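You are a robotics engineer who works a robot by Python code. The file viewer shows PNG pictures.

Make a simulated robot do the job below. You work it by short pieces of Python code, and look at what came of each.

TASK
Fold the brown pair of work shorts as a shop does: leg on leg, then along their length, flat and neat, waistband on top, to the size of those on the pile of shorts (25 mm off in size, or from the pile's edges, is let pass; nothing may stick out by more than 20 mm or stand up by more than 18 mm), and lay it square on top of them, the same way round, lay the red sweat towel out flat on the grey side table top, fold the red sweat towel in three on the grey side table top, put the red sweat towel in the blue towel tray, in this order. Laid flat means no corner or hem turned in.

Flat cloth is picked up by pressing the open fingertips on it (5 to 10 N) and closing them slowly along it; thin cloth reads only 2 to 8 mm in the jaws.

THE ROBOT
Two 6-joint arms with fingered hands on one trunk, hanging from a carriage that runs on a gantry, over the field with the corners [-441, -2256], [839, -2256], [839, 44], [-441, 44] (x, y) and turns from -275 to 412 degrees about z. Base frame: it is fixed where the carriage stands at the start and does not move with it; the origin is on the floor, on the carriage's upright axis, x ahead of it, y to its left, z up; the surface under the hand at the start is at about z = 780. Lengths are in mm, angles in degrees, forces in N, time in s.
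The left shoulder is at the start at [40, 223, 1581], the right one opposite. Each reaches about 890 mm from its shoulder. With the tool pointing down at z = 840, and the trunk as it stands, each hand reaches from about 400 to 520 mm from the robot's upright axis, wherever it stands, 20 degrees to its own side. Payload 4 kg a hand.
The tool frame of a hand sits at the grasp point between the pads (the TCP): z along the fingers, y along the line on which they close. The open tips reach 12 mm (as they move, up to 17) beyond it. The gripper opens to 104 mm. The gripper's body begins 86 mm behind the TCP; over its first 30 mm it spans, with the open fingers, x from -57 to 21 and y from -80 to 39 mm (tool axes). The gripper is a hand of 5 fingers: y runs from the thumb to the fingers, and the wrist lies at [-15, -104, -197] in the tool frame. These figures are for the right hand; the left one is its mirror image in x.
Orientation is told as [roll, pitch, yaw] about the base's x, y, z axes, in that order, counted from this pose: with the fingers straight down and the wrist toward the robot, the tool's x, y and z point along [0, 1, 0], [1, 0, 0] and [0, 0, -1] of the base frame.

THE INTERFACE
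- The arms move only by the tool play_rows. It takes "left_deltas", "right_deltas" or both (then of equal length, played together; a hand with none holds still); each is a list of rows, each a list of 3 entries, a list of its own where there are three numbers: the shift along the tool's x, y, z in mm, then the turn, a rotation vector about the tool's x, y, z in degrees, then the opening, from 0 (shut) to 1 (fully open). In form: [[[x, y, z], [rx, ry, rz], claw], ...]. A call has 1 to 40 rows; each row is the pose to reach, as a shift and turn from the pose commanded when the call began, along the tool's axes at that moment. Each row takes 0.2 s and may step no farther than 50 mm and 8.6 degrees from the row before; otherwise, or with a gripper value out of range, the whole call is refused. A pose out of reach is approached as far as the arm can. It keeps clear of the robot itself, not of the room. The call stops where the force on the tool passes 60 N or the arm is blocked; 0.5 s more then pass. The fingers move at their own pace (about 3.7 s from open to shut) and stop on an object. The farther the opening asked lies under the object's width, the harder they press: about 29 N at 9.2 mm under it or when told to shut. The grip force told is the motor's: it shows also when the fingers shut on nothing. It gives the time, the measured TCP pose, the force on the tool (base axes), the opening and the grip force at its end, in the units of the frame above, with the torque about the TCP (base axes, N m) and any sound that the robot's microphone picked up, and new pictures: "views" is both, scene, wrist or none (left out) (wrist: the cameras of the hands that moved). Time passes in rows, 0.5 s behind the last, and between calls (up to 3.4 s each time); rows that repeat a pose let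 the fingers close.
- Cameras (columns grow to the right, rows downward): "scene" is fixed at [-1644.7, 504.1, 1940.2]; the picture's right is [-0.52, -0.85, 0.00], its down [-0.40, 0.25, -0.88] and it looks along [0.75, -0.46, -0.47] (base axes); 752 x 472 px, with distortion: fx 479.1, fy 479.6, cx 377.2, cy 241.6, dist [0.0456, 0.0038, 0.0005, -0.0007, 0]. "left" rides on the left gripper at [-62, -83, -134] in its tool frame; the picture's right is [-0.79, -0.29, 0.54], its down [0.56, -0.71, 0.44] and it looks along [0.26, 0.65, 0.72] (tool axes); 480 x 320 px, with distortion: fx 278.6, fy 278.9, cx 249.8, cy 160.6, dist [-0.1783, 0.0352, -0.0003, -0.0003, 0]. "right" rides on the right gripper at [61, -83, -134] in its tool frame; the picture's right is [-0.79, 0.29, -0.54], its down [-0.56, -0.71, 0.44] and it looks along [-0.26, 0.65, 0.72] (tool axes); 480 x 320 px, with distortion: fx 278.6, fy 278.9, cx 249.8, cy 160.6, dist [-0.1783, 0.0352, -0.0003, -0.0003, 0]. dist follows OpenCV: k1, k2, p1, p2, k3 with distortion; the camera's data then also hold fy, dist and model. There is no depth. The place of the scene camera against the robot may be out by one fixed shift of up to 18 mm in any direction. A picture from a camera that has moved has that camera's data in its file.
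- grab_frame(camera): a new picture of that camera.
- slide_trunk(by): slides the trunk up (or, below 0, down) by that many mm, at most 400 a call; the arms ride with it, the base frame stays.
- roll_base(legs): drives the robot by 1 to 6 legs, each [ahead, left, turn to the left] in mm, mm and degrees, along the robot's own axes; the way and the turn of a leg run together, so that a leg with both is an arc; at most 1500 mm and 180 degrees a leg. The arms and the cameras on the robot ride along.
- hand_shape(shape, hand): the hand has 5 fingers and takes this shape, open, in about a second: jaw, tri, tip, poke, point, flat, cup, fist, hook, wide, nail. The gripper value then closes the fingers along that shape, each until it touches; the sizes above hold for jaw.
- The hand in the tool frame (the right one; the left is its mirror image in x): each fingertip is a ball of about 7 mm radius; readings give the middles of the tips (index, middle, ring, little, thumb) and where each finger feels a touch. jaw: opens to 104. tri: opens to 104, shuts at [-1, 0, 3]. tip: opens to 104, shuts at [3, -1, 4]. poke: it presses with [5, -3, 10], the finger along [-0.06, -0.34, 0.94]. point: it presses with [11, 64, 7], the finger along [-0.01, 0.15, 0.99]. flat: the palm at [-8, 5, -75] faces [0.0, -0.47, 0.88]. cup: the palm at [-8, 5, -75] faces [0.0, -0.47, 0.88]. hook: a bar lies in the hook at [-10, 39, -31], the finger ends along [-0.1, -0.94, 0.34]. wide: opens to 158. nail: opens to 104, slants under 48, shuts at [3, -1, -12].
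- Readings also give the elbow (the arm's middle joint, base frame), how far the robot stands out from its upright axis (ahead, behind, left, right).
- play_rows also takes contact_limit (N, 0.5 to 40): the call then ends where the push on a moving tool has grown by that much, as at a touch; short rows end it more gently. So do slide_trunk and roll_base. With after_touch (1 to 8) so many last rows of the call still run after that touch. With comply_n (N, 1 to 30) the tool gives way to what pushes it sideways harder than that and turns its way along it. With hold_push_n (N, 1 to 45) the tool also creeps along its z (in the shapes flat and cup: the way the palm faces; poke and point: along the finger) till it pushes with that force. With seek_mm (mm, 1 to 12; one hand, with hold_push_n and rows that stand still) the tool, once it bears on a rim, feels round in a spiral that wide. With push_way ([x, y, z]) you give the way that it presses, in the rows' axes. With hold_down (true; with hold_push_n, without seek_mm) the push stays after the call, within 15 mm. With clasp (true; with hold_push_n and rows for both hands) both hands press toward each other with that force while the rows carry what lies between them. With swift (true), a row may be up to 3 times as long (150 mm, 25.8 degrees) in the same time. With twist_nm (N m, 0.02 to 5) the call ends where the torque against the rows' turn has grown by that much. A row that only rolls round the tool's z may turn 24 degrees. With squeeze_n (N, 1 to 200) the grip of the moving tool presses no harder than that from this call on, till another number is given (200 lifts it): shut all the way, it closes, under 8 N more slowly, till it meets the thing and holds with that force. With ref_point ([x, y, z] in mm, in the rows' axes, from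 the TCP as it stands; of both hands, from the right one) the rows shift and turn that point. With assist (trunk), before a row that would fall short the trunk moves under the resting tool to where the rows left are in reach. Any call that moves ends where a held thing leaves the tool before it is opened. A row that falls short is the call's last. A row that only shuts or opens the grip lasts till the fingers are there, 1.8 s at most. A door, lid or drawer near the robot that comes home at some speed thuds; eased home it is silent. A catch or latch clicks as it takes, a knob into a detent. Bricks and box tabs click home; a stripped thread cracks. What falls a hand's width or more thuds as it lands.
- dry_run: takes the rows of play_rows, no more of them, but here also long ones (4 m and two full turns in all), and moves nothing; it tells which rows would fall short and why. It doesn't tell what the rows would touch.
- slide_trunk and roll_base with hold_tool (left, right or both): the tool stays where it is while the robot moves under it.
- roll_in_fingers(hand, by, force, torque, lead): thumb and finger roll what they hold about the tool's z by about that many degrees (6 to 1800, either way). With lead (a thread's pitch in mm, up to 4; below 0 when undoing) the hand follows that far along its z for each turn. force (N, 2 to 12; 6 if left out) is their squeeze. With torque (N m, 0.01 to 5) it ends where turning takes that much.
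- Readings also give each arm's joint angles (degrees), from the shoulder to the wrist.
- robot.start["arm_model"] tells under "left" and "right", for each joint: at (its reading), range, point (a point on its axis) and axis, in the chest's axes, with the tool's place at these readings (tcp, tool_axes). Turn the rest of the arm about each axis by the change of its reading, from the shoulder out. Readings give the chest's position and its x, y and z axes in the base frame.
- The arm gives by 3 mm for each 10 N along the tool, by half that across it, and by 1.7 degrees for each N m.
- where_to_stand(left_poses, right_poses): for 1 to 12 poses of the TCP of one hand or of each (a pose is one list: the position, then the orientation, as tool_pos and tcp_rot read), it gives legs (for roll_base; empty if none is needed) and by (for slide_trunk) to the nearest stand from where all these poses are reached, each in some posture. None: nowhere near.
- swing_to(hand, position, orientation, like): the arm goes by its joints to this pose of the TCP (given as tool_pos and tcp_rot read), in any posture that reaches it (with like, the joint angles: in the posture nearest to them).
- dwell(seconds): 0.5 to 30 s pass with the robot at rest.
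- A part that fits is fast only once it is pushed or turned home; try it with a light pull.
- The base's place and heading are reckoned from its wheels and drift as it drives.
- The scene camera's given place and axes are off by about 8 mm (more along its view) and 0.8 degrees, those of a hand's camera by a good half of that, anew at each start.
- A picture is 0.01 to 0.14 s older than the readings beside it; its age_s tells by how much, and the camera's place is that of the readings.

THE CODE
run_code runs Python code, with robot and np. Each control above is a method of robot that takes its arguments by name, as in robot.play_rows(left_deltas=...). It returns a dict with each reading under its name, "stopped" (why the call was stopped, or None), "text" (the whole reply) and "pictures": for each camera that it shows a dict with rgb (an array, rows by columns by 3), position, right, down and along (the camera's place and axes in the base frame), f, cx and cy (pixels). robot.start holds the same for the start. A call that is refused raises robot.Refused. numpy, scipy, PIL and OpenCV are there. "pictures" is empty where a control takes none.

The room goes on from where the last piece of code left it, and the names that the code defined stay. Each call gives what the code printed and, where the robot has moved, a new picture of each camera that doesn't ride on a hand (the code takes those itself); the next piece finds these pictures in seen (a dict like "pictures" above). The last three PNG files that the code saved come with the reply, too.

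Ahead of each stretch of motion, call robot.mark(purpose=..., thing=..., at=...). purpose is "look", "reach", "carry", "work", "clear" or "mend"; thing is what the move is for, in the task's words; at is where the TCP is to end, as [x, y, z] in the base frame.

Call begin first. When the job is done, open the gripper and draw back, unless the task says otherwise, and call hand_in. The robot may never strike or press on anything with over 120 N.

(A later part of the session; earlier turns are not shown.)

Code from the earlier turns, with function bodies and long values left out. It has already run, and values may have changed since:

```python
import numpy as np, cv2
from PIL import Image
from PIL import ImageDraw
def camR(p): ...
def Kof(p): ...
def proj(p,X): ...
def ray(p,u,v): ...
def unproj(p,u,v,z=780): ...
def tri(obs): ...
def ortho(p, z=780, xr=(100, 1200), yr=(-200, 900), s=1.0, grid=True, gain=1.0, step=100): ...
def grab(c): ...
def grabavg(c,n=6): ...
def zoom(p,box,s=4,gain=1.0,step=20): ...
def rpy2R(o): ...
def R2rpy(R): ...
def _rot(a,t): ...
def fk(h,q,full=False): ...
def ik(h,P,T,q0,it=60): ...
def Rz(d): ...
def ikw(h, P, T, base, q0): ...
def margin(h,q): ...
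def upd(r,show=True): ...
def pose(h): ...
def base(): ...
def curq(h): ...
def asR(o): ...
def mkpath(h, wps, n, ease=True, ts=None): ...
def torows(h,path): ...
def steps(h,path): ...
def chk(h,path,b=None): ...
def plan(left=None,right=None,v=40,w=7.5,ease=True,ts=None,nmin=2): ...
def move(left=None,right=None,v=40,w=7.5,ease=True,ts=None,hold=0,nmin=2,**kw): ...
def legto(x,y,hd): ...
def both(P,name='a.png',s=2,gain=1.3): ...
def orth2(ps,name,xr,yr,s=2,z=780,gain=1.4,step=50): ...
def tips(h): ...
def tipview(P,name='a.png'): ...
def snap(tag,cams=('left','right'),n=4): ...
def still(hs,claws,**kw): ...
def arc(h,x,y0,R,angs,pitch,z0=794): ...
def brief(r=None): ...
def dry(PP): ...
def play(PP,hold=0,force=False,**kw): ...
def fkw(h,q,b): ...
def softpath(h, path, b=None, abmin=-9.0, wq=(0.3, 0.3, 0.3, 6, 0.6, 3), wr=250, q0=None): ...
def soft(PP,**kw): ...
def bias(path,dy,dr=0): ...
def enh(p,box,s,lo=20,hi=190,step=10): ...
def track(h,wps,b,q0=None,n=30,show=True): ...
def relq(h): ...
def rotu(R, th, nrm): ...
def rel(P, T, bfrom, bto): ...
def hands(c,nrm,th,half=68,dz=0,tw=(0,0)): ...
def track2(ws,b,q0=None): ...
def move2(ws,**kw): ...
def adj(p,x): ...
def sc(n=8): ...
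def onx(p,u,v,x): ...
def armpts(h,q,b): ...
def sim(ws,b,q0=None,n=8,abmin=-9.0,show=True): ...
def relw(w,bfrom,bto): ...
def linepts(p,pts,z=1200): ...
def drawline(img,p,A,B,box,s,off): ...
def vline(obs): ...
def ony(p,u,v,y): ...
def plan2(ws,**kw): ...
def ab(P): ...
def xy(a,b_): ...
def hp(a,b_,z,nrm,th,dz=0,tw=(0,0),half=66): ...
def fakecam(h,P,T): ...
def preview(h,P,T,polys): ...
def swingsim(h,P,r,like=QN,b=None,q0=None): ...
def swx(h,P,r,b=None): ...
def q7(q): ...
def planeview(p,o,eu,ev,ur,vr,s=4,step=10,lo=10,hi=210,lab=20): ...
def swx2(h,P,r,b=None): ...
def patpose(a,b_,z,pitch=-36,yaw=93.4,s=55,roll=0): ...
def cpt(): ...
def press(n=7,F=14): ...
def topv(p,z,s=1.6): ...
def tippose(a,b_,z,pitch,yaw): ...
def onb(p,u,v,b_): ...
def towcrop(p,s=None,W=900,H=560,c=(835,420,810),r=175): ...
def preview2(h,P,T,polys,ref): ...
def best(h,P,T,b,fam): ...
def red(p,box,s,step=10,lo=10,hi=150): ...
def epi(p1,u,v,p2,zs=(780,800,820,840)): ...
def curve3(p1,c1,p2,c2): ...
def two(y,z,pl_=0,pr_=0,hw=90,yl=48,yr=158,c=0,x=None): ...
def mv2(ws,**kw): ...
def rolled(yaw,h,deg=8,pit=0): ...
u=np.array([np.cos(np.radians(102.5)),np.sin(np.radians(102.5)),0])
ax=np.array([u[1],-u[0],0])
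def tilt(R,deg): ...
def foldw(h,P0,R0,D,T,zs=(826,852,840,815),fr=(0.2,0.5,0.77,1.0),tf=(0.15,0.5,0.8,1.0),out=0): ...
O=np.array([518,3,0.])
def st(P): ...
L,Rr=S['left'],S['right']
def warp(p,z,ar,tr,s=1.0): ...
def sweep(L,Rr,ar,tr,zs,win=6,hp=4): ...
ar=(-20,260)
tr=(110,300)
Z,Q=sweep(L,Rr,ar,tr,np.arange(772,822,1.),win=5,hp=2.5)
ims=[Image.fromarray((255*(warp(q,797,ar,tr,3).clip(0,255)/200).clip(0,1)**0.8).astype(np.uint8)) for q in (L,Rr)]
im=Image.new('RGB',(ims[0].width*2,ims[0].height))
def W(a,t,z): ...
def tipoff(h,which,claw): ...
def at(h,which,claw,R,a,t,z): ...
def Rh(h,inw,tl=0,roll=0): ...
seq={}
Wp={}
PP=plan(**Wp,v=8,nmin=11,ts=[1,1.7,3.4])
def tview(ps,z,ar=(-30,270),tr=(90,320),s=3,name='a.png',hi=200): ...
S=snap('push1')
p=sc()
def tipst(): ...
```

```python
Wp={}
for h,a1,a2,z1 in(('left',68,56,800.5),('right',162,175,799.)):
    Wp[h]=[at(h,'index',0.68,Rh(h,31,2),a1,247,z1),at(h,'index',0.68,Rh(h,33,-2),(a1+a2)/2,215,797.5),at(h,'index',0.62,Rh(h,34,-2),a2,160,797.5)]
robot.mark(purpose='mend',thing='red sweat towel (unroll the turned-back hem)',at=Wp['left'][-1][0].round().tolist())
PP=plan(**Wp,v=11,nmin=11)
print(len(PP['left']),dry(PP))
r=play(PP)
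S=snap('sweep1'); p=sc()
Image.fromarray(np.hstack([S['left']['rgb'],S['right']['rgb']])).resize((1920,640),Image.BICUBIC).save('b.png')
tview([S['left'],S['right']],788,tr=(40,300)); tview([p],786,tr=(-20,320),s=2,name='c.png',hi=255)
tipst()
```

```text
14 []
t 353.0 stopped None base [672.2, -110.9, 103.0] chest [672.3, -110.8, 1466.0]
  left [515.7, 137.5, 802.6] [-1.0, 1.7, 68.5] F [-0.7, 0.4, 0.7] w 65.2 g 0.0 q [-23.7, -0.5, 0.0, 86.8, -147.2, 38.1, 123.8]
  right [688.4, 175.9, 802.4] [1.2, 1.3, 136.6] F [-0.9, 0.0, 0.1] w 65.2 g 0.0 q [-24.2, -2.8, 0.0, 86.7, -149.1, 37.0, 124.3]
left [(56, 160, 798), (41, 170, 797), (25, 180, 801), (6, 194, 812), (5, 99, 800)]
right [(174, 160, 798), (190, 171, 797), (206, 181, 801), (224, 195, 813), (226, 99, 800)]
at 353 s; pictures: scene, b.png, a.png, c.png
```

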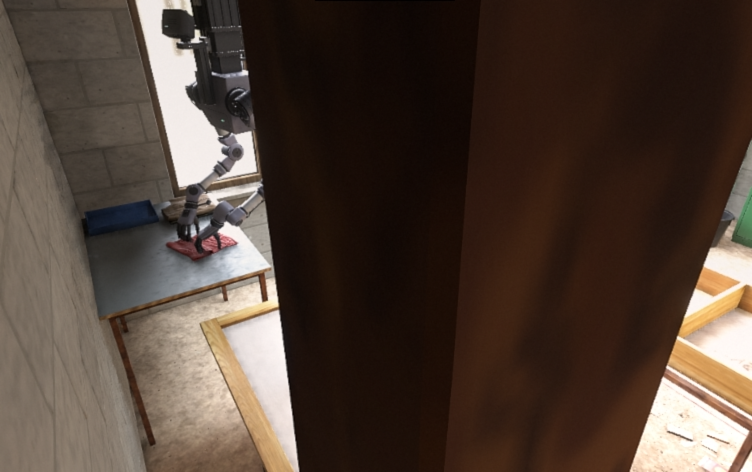

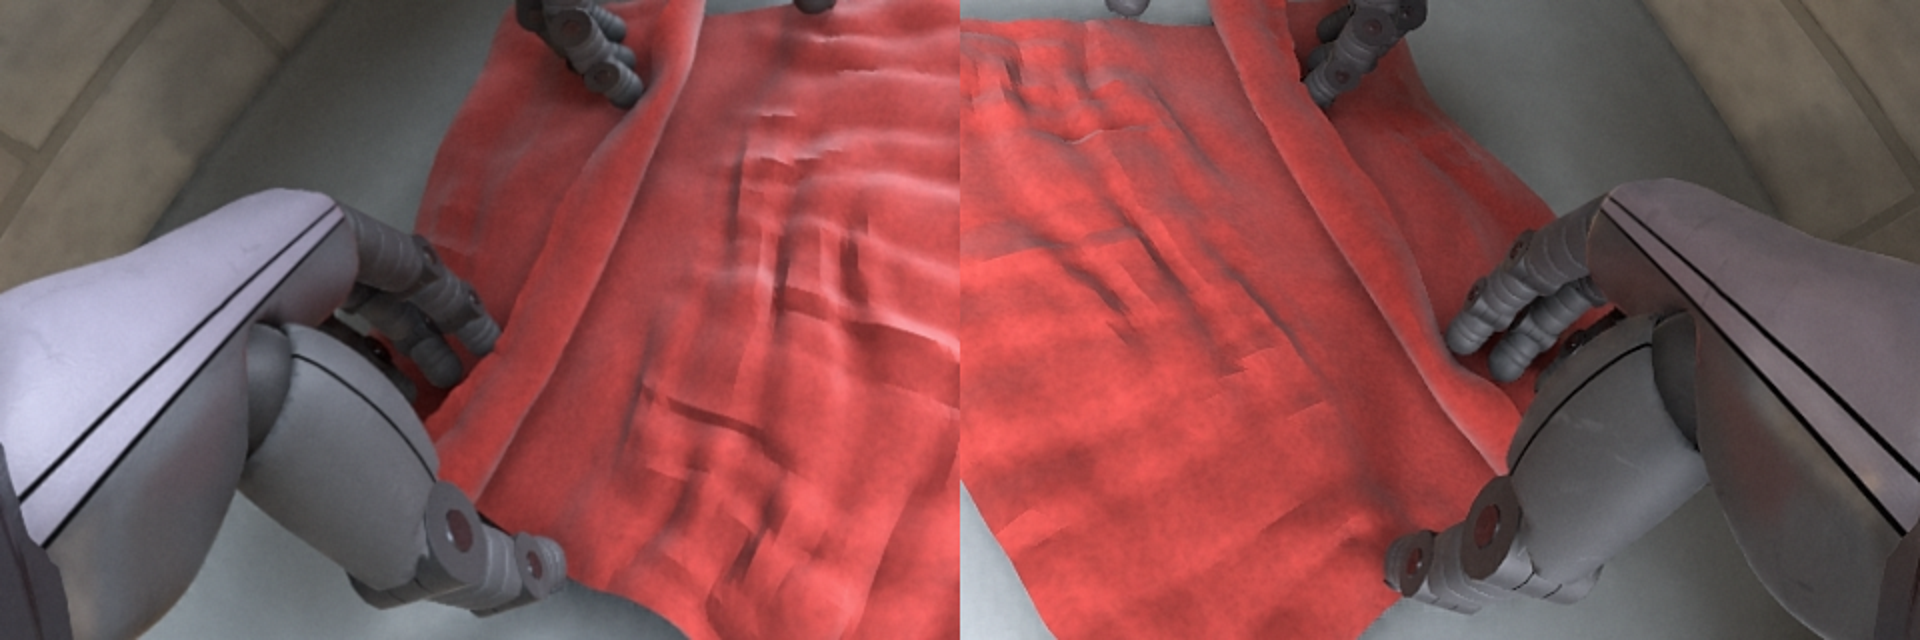

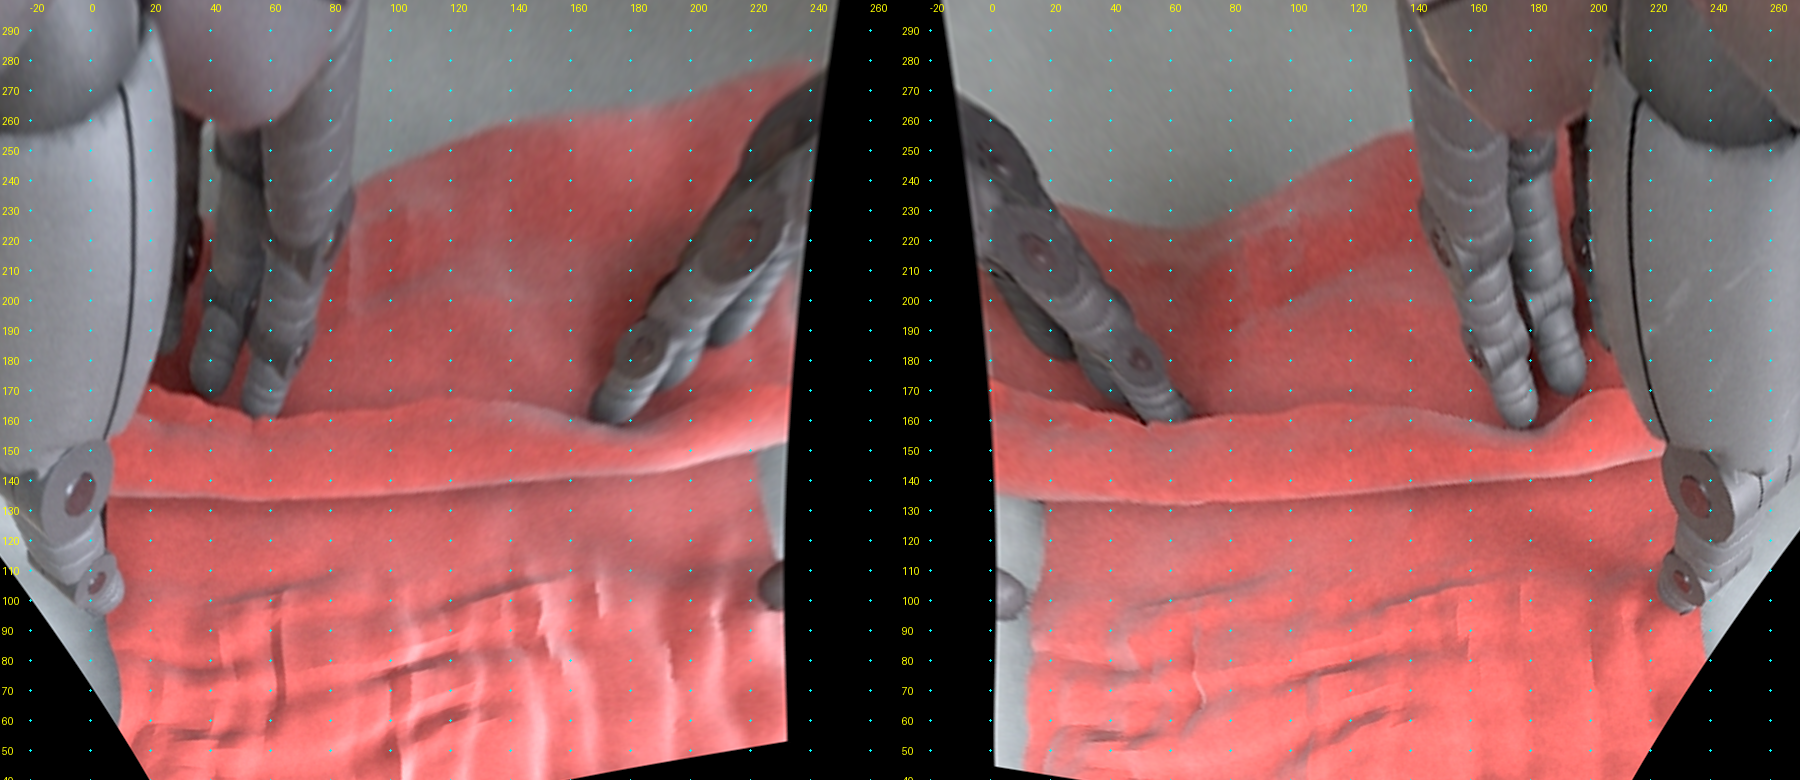

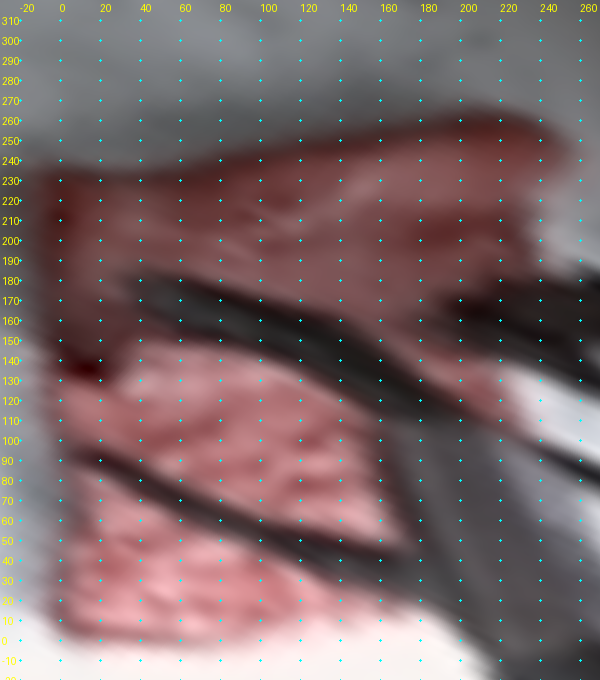

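```python
S=snap('sweep1b',n=8); p=sc(16)
def sbs(ims,name):
    im=Image.new('RGB',(sum(i.width for i in ims),max(i.height for i in ims))); c=0
    for i in ims: im.paste(i,(c,0)); c+=i.width
    im.save(name)
sbs([red(S['left'],(190,130,310,300),6,20,15,150),red(S['right'],(110,0,240,130),7,20,15,150)],'a.png')
sbs([red(S['right'],(200,130,320,300),6,20,15,150),red(S['left'],(240,0,370,130),7,20,15,150)],'b.png')
red(p,(160,225,222,266),20,5,20,220).save('c.png')
tview([S['left'],S['right']],798,tr=(100,220),s=3,name='d.png')
```

```text
at 353 s; pictures: b.png, c.png, d.png
```

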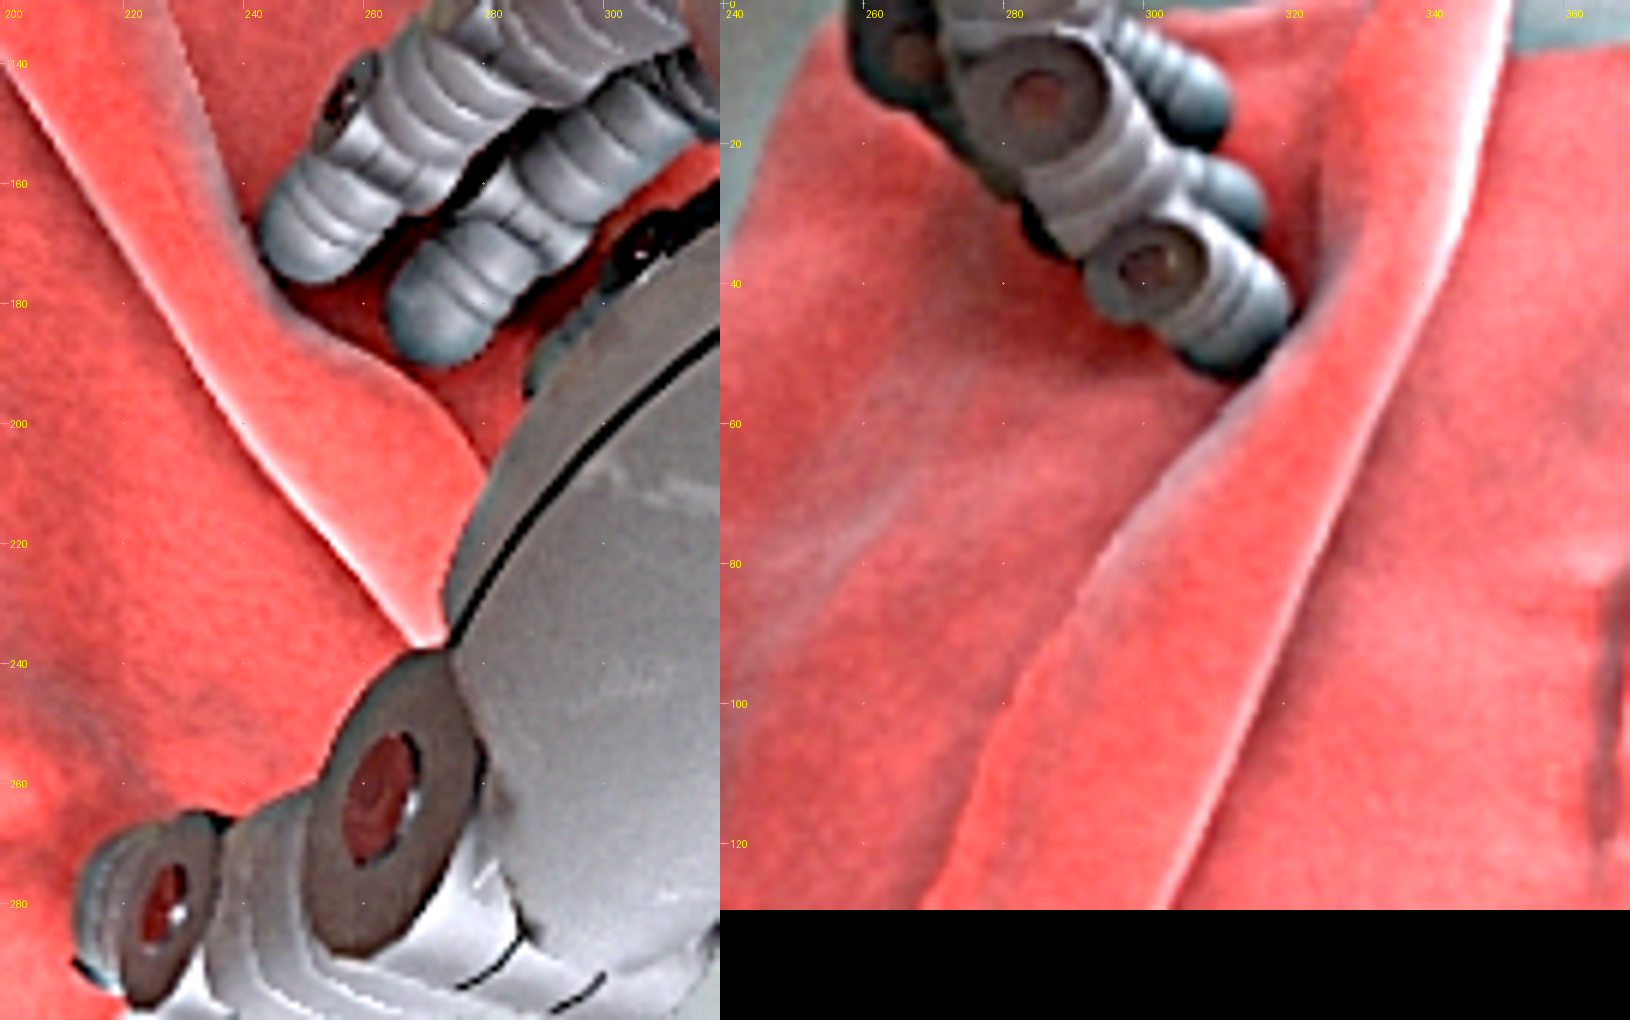

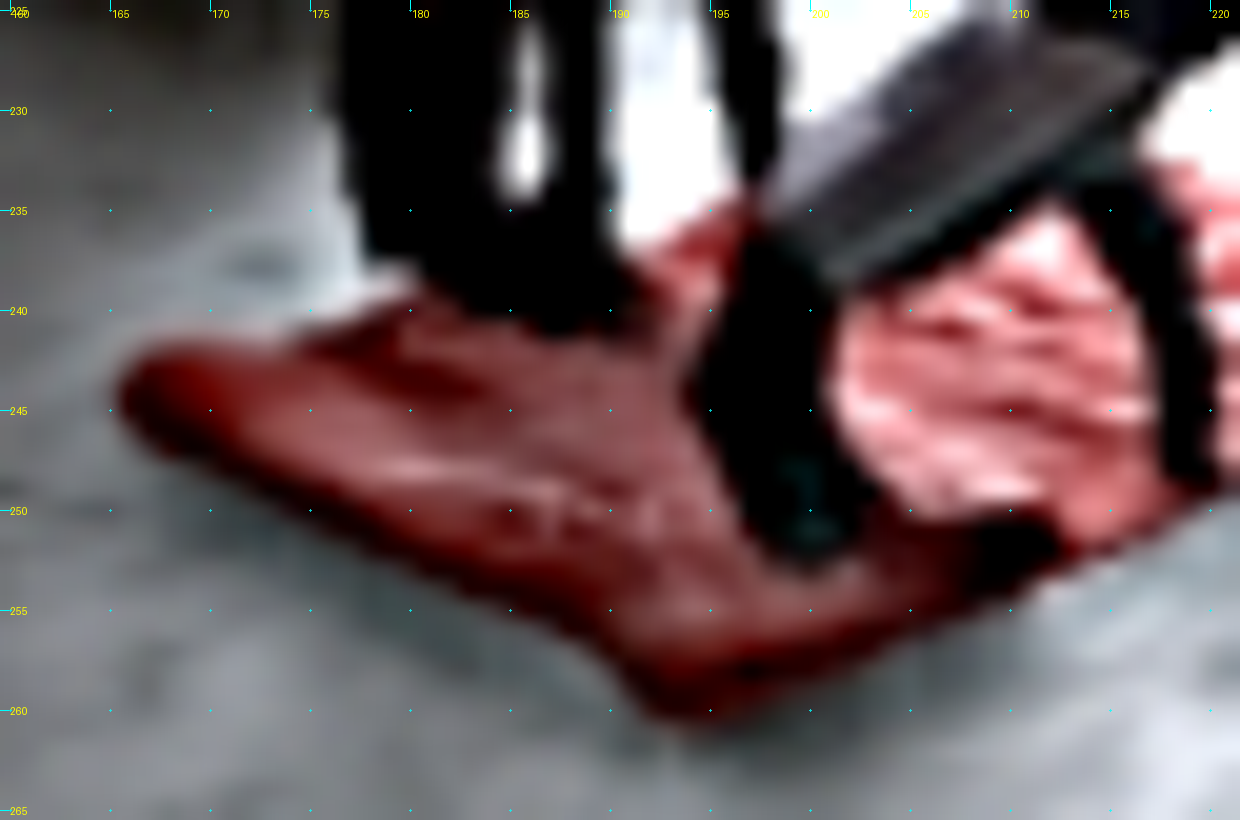

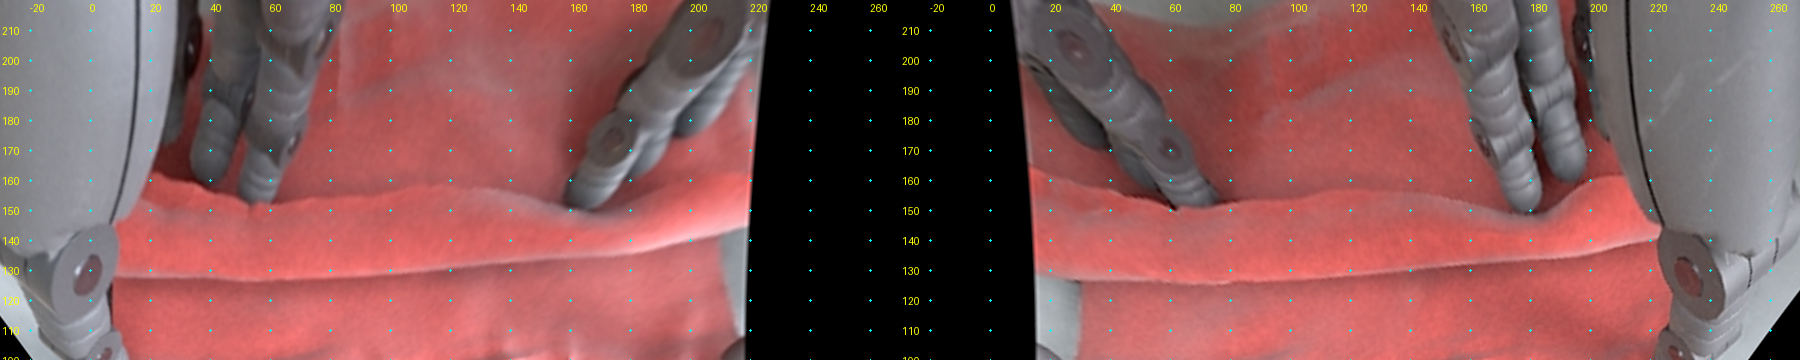

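View /tmp/a.png

```text
The path /tmp/a.png does not exist. Please provide a valid path.
```

```python
sbs([red(S['left'],(190,130,310,300),6,20,10,190),red(S['right'],(110,0,240,130),7,20,10,190)],'a.png')
Image.fromarray(S['left']['rgb']).resize((1440,960),Image.BICUBIC).save('b.png')
Image.fromarray(S['right']['rgb']).resize((1440,960),Image.BICUBIC).save('c.png')
```

```text
at 353 s; pictures: a.png, b.png, c.png
```

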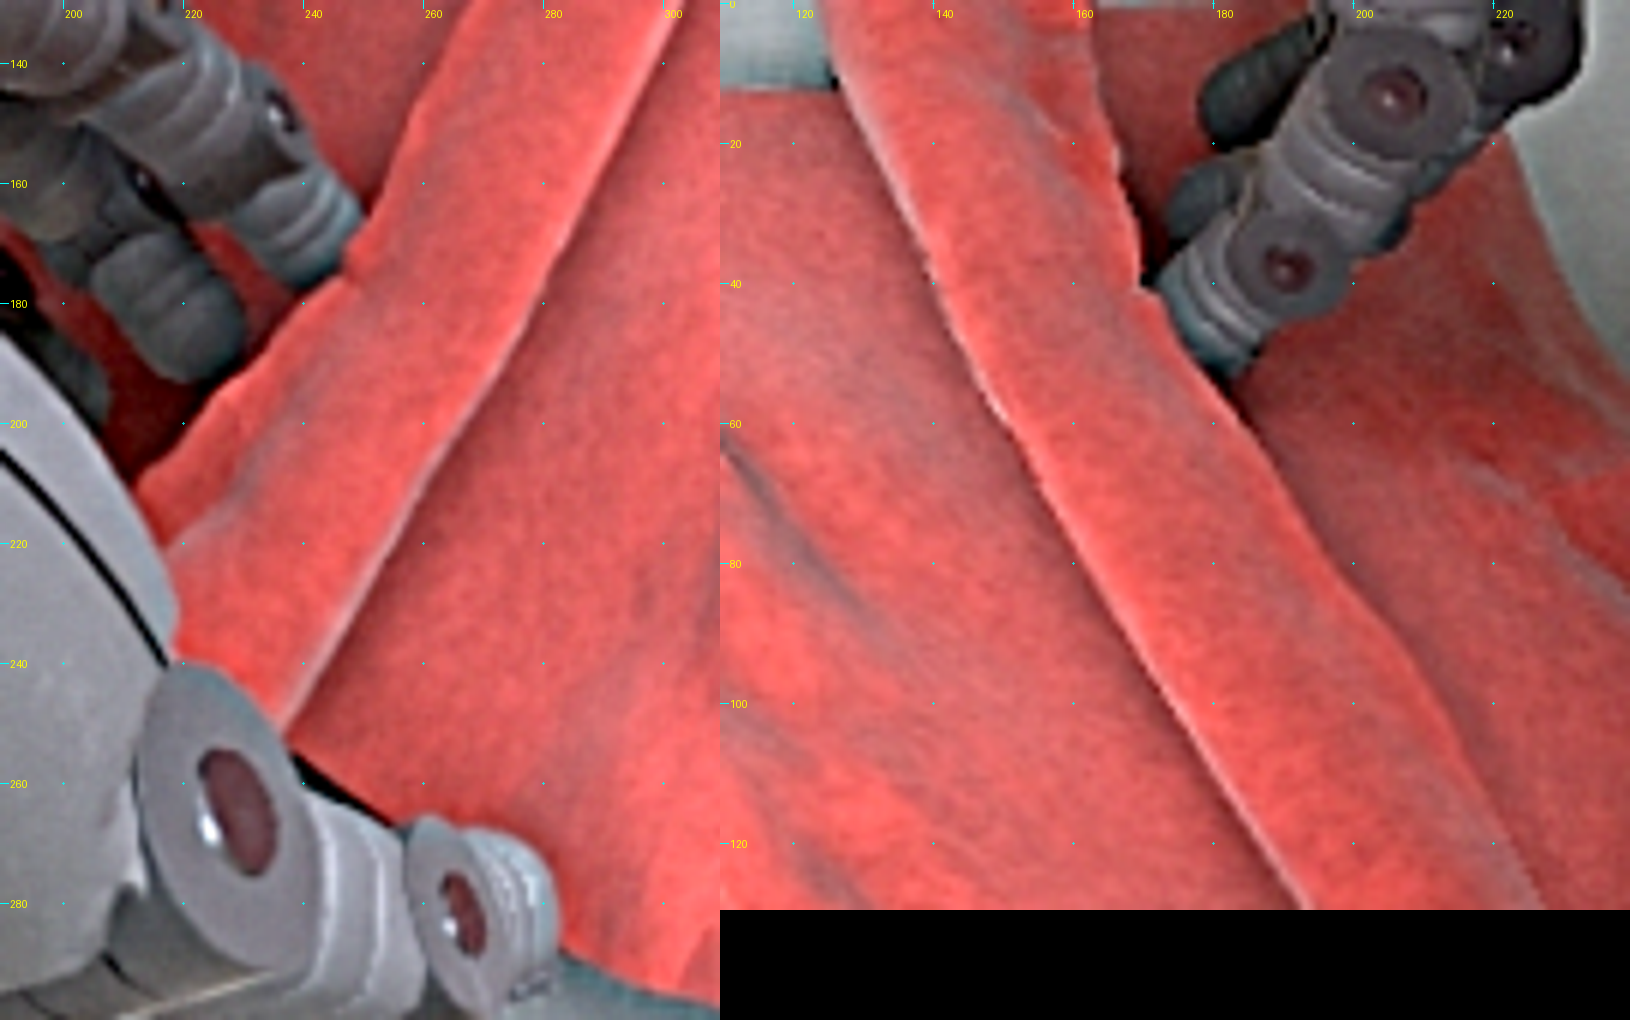

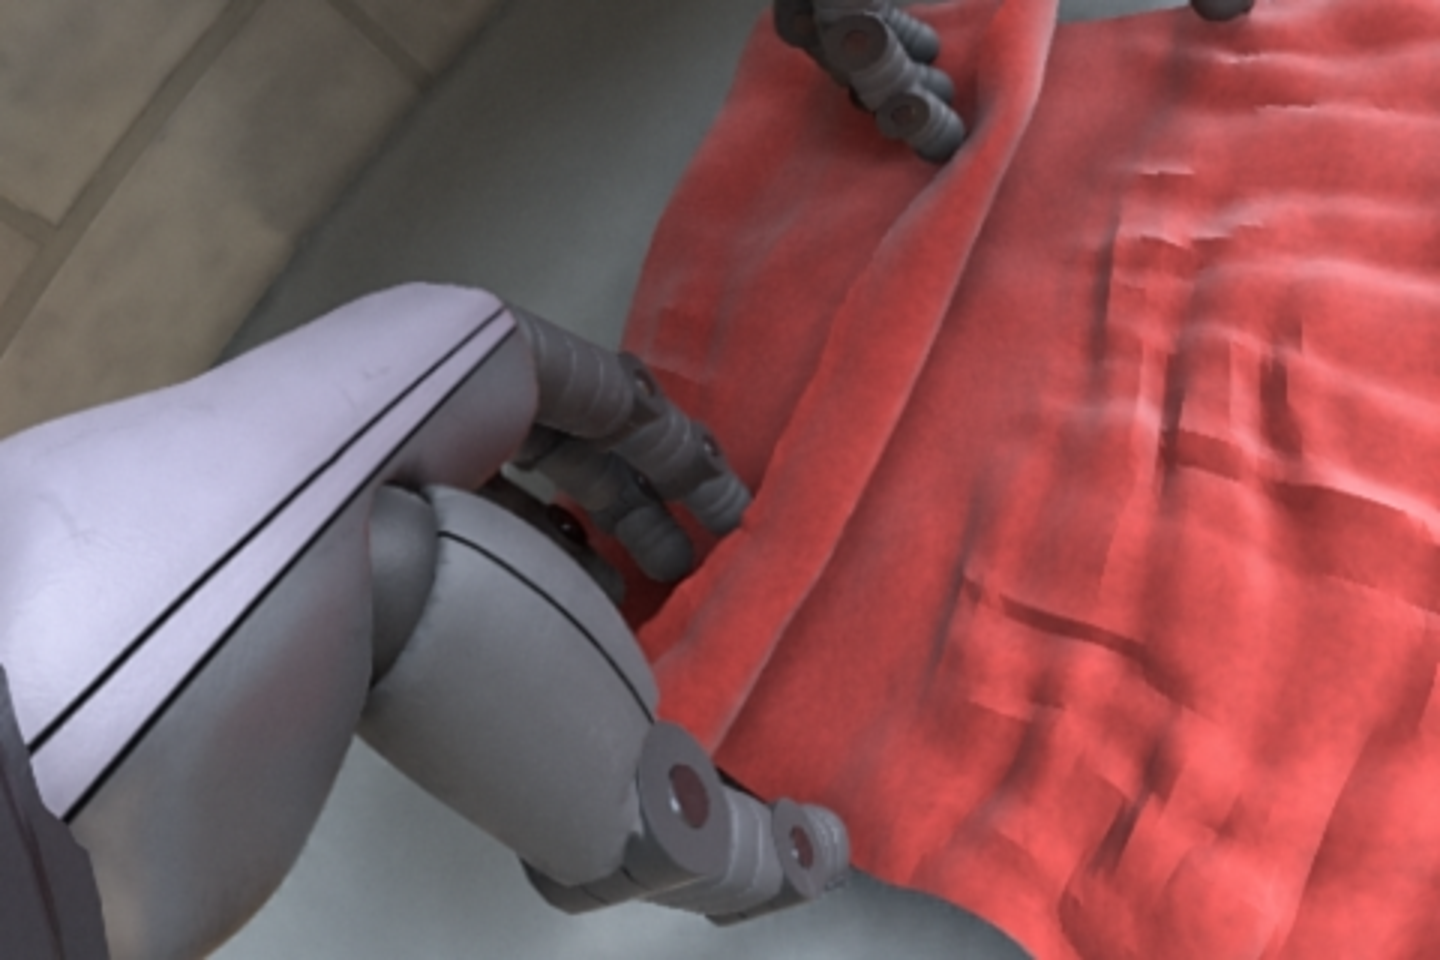

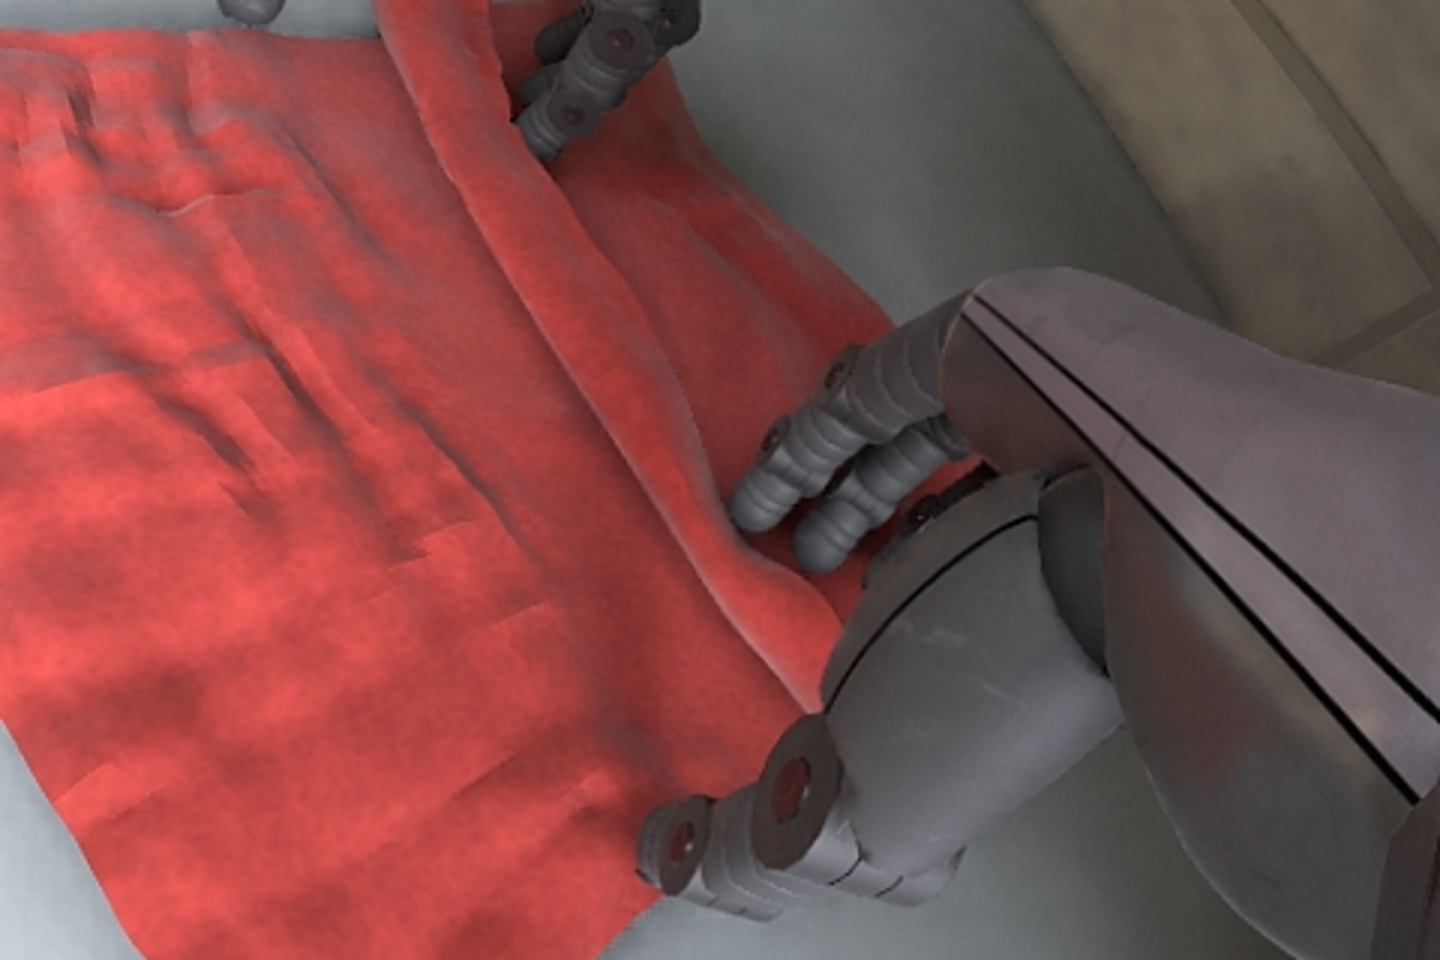

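```python
Wp={}
for h,a1,t1,t2 in(('left',56,157,156),('right',176,165,164)):
    Wp[h]=[at(h,'index',0.42,Rh(h,31,3),a1,t1,797.5),at(h,'index',0.2,Rh(h,29,4),a1,t2,797),at(h,'index',0.04,Rh(h,29,4),a1,t2,796.5)]
    Wp[h][-1]=(Wp[h][-1][0],Wp[h][-1][1],0.0)
    track(h,Wp[h],base())
robot.mark(purpose='mend',thing='red sweat towel (grip the hem of the first flap)',at=Wp['left'][-1][0].round().tolist())
PP=plan(**Wp,nmin=13,ease=False,ts=[0.2,0.42,0.62])
print(len(PP['left']),dry(PP))
r=play(PP,hold=2)
S=snap('grip2'); p=sc()
Image.fromarray(np.hstack([S['left']['rgb'],S['right']['rgb']])).resize((1920,640),Image.BICUBIC).save('b.png')
tview([S['left'],S['right']],790,tr=(60,300))
tipst()
```

```text
left [521.4 143.1 800.2] [ 1.5 -2.6 71.5] q [ -25.4   -2.4   84.7 -143.    29.4  118.4] err 0.0 min|q5| 29 minab -2 dq 0
left [525.7 152.4 800. ] [ 1.9 -3.5 73.4] q [ -24.9   -3.7   83.8 -144.2   27.2  119.6] err 0.0 min|q5| 27 minab -4 dq 0
left [528.1 160.4 800. ] [ 1.9 -3.5 73.4] q [ -23.8   -4.2   83.2 -145.5   27.6  120.5] err 0.0 min|q5| 27 minab -4 dq 0
right [680.5 186.6 800.2] [ -1.5  -2.6 133.5] q [ -24.6   -4.6   84.2 -146.7   29.   120.7] err 0.0 min|q5| 29 minab -5 dq 0
right [672.6 193.2 800. ] [ -1.9  -3.5 131.6] q [ -24.    -5.9   83.3 -148.1   26.8  122.2] err 0.0 min|q5| 27 minab -6 dq 0
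right [667.1 199.4 800. ] [ -1.9  -3.5 131.6] q [ -22.8   -6.3   82.7 -149.3   27.1  123. ] err 0.0 min|q5| 27 minab -6 dq 0
13 []
t 356.5 stopped None base [672.2, -110.9, 103.0] chest [672.3, -110.9, 1466.0]
  left [528.1, 160.5, 799.9] [1.7, -3.5, 73.2] F [-0.7, 0.4, 1.0] w 5.6 g 29.0 q [-23.6, -4.1, 0.0, 83.1, -145.0, 27.9, 120.1]
  right [667.5, 199.2, 800.3] [-1.7, -3.0, 131.5] F [-0.7, -0.5, 0.6] w 8.0 g 29.0 q [-22.8, -6.2, 0.0, 83.2, -150.6, 28.1, 124.6]
left [(53, 157, 796), (41, 165, 797), (24, 171, 801), (8, 178, 813), (41, 146, 799)]
right [(177, 167, 796), (192, 174, 799), (208, 177, 801), (225, 186, 814), (187, 159, 802)]
at 356 s; pictures: scene, b.png, a.png
```

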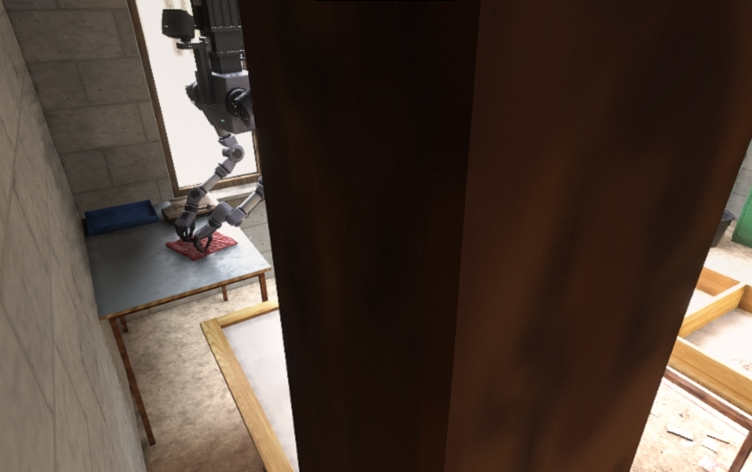

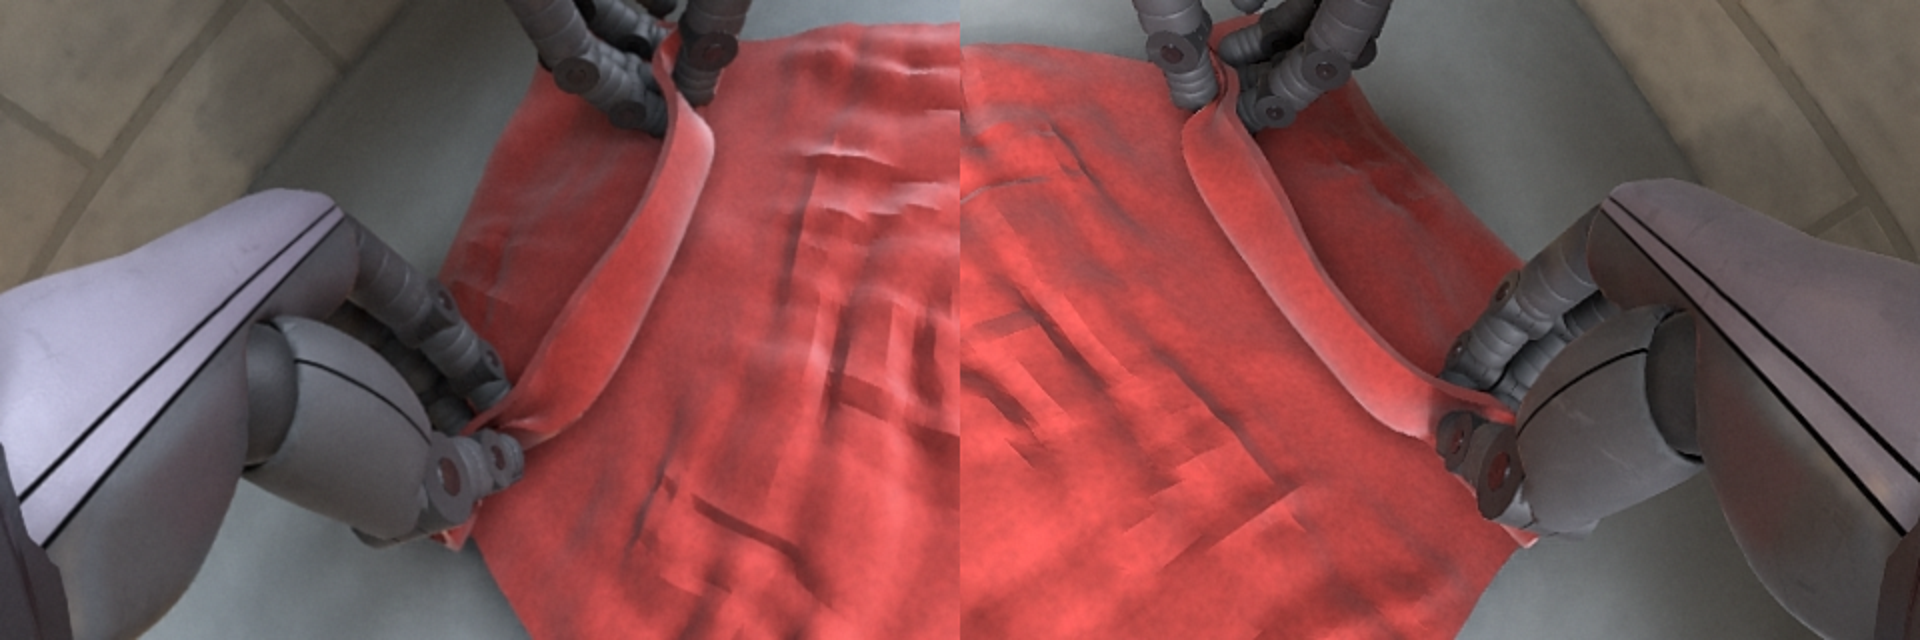

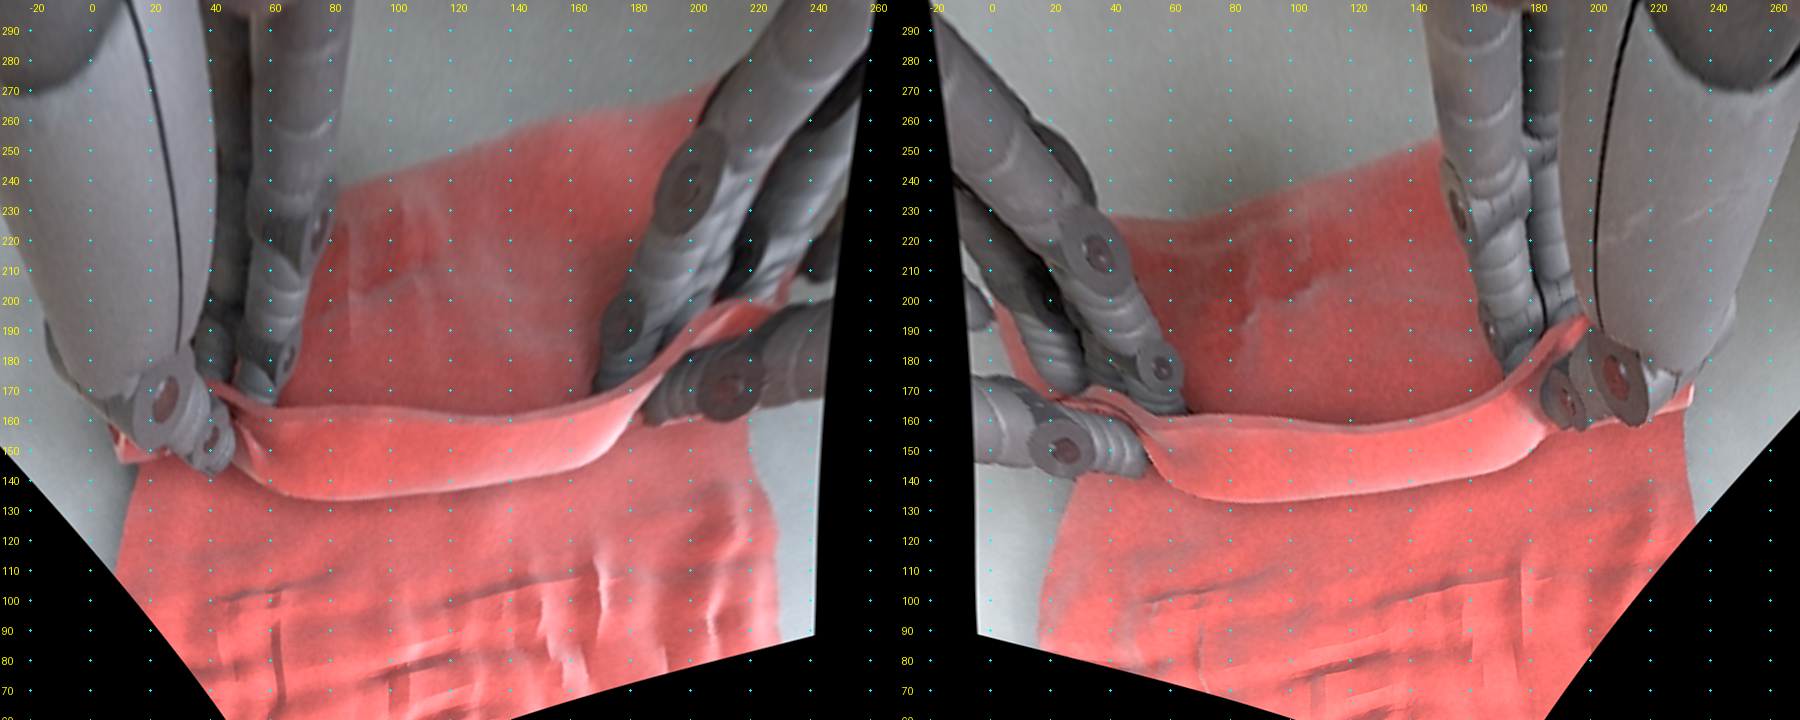

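```python
Wp={}
for h,a1,dt in(('left',42,0),('right',190,10)):
    R=Rh(h,30,3)
    Wp[h]=[(W(a1,180+dt,848),R,0),(W(a1,222+dt,884),R,0),(W(a1,266+dt,893),R,0)]
    track(h,Wp[h],base())
robot.mark(purpose='work',thing='red sweat towel (lay the first flap to length)',at=Wp['left'][-1][0].round().tolist())
PP=plan(**Wp,v=20,nmin=10)
print(len(PP['left']),dry(PP))
r=play(PP)
S=snap('top2'); p=sc()
Image.fromarray(np.hstack([S['left']['rgb'],S['right']['rgb']])).resize((1920,640),Image.BICUBIC).save('b.png')
tview([S['left'],S['right']],783,tr=(60,330))
zoom(p,(140,200,250,280),8,1.2).save('c.png')
```

```text
left [520.  187.8 848. ] [ 1.5 -2.6 72.5] q [ -22.1   -3.4   94.  -154.5   39.7  131.6] err 0.0 min|q5| 28 minab -4 dq 1
left [511.  228.8 884. ] [ 1.5 -2.6 72.5] q [ -16.8   -3.3   97.9 -158.5   48.   137.3] err 0.0 min|q5| 40 minab -3 dq 0
left [501.4 271.8 893. ] [ 1.5 -2.6 72.5] q [  -9.7   -3.1   93.9 -159.6   50.7  139.3] err 0.0 min|q5| 48 minab -3 dq 0
right [662.4 229.6 848. ] [ -1.5  -2.6 132.5] q [ -20.9   -5.9   93.2 -157.7   39.5  133. ] err 0.0 min|q5| 28 minab -6 dq 0
right [653.3 270.6 884. ] [ -1.5  -2.6 132.5] q [ -15.6   -5.8   96.9 -161.5   47.8  138.3] err 0.0 min|q5| 40 minab -6 dq 0
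right [643.8 313.6 893. ] [ -1.5  -2.6 132.5] q [  -8.5   -5.3   92.7 -162.4   50.3  140.4] err 0.0 min|q5| 48 minab -6 dq 0
12 []
t 359.4 stopped None base [672.2, -110.9, 103.0] chest [672.3, -111.0, 1466.0]
  left [501.3, 271.5, 892.3] [1.6, -2.5, 72.7] F [-0.5, 0.5, 0.5] w 4.0 g 29.2 q [-9.7, -3.3, 0.0, 93.9, -160.1, 50.6, 139.5]
  right [643.8, 313.6, 893.3] [-1.8, -3.0, 132.5] F [-0.5, -0.5, -0.4] w 8.0 g 29.1 q [-8.7, -5.3, 0.0, 92.9, -162.4, 49.8, 140.3]
at 360 s; pictures: scene, b.png, a.png, c.png
```

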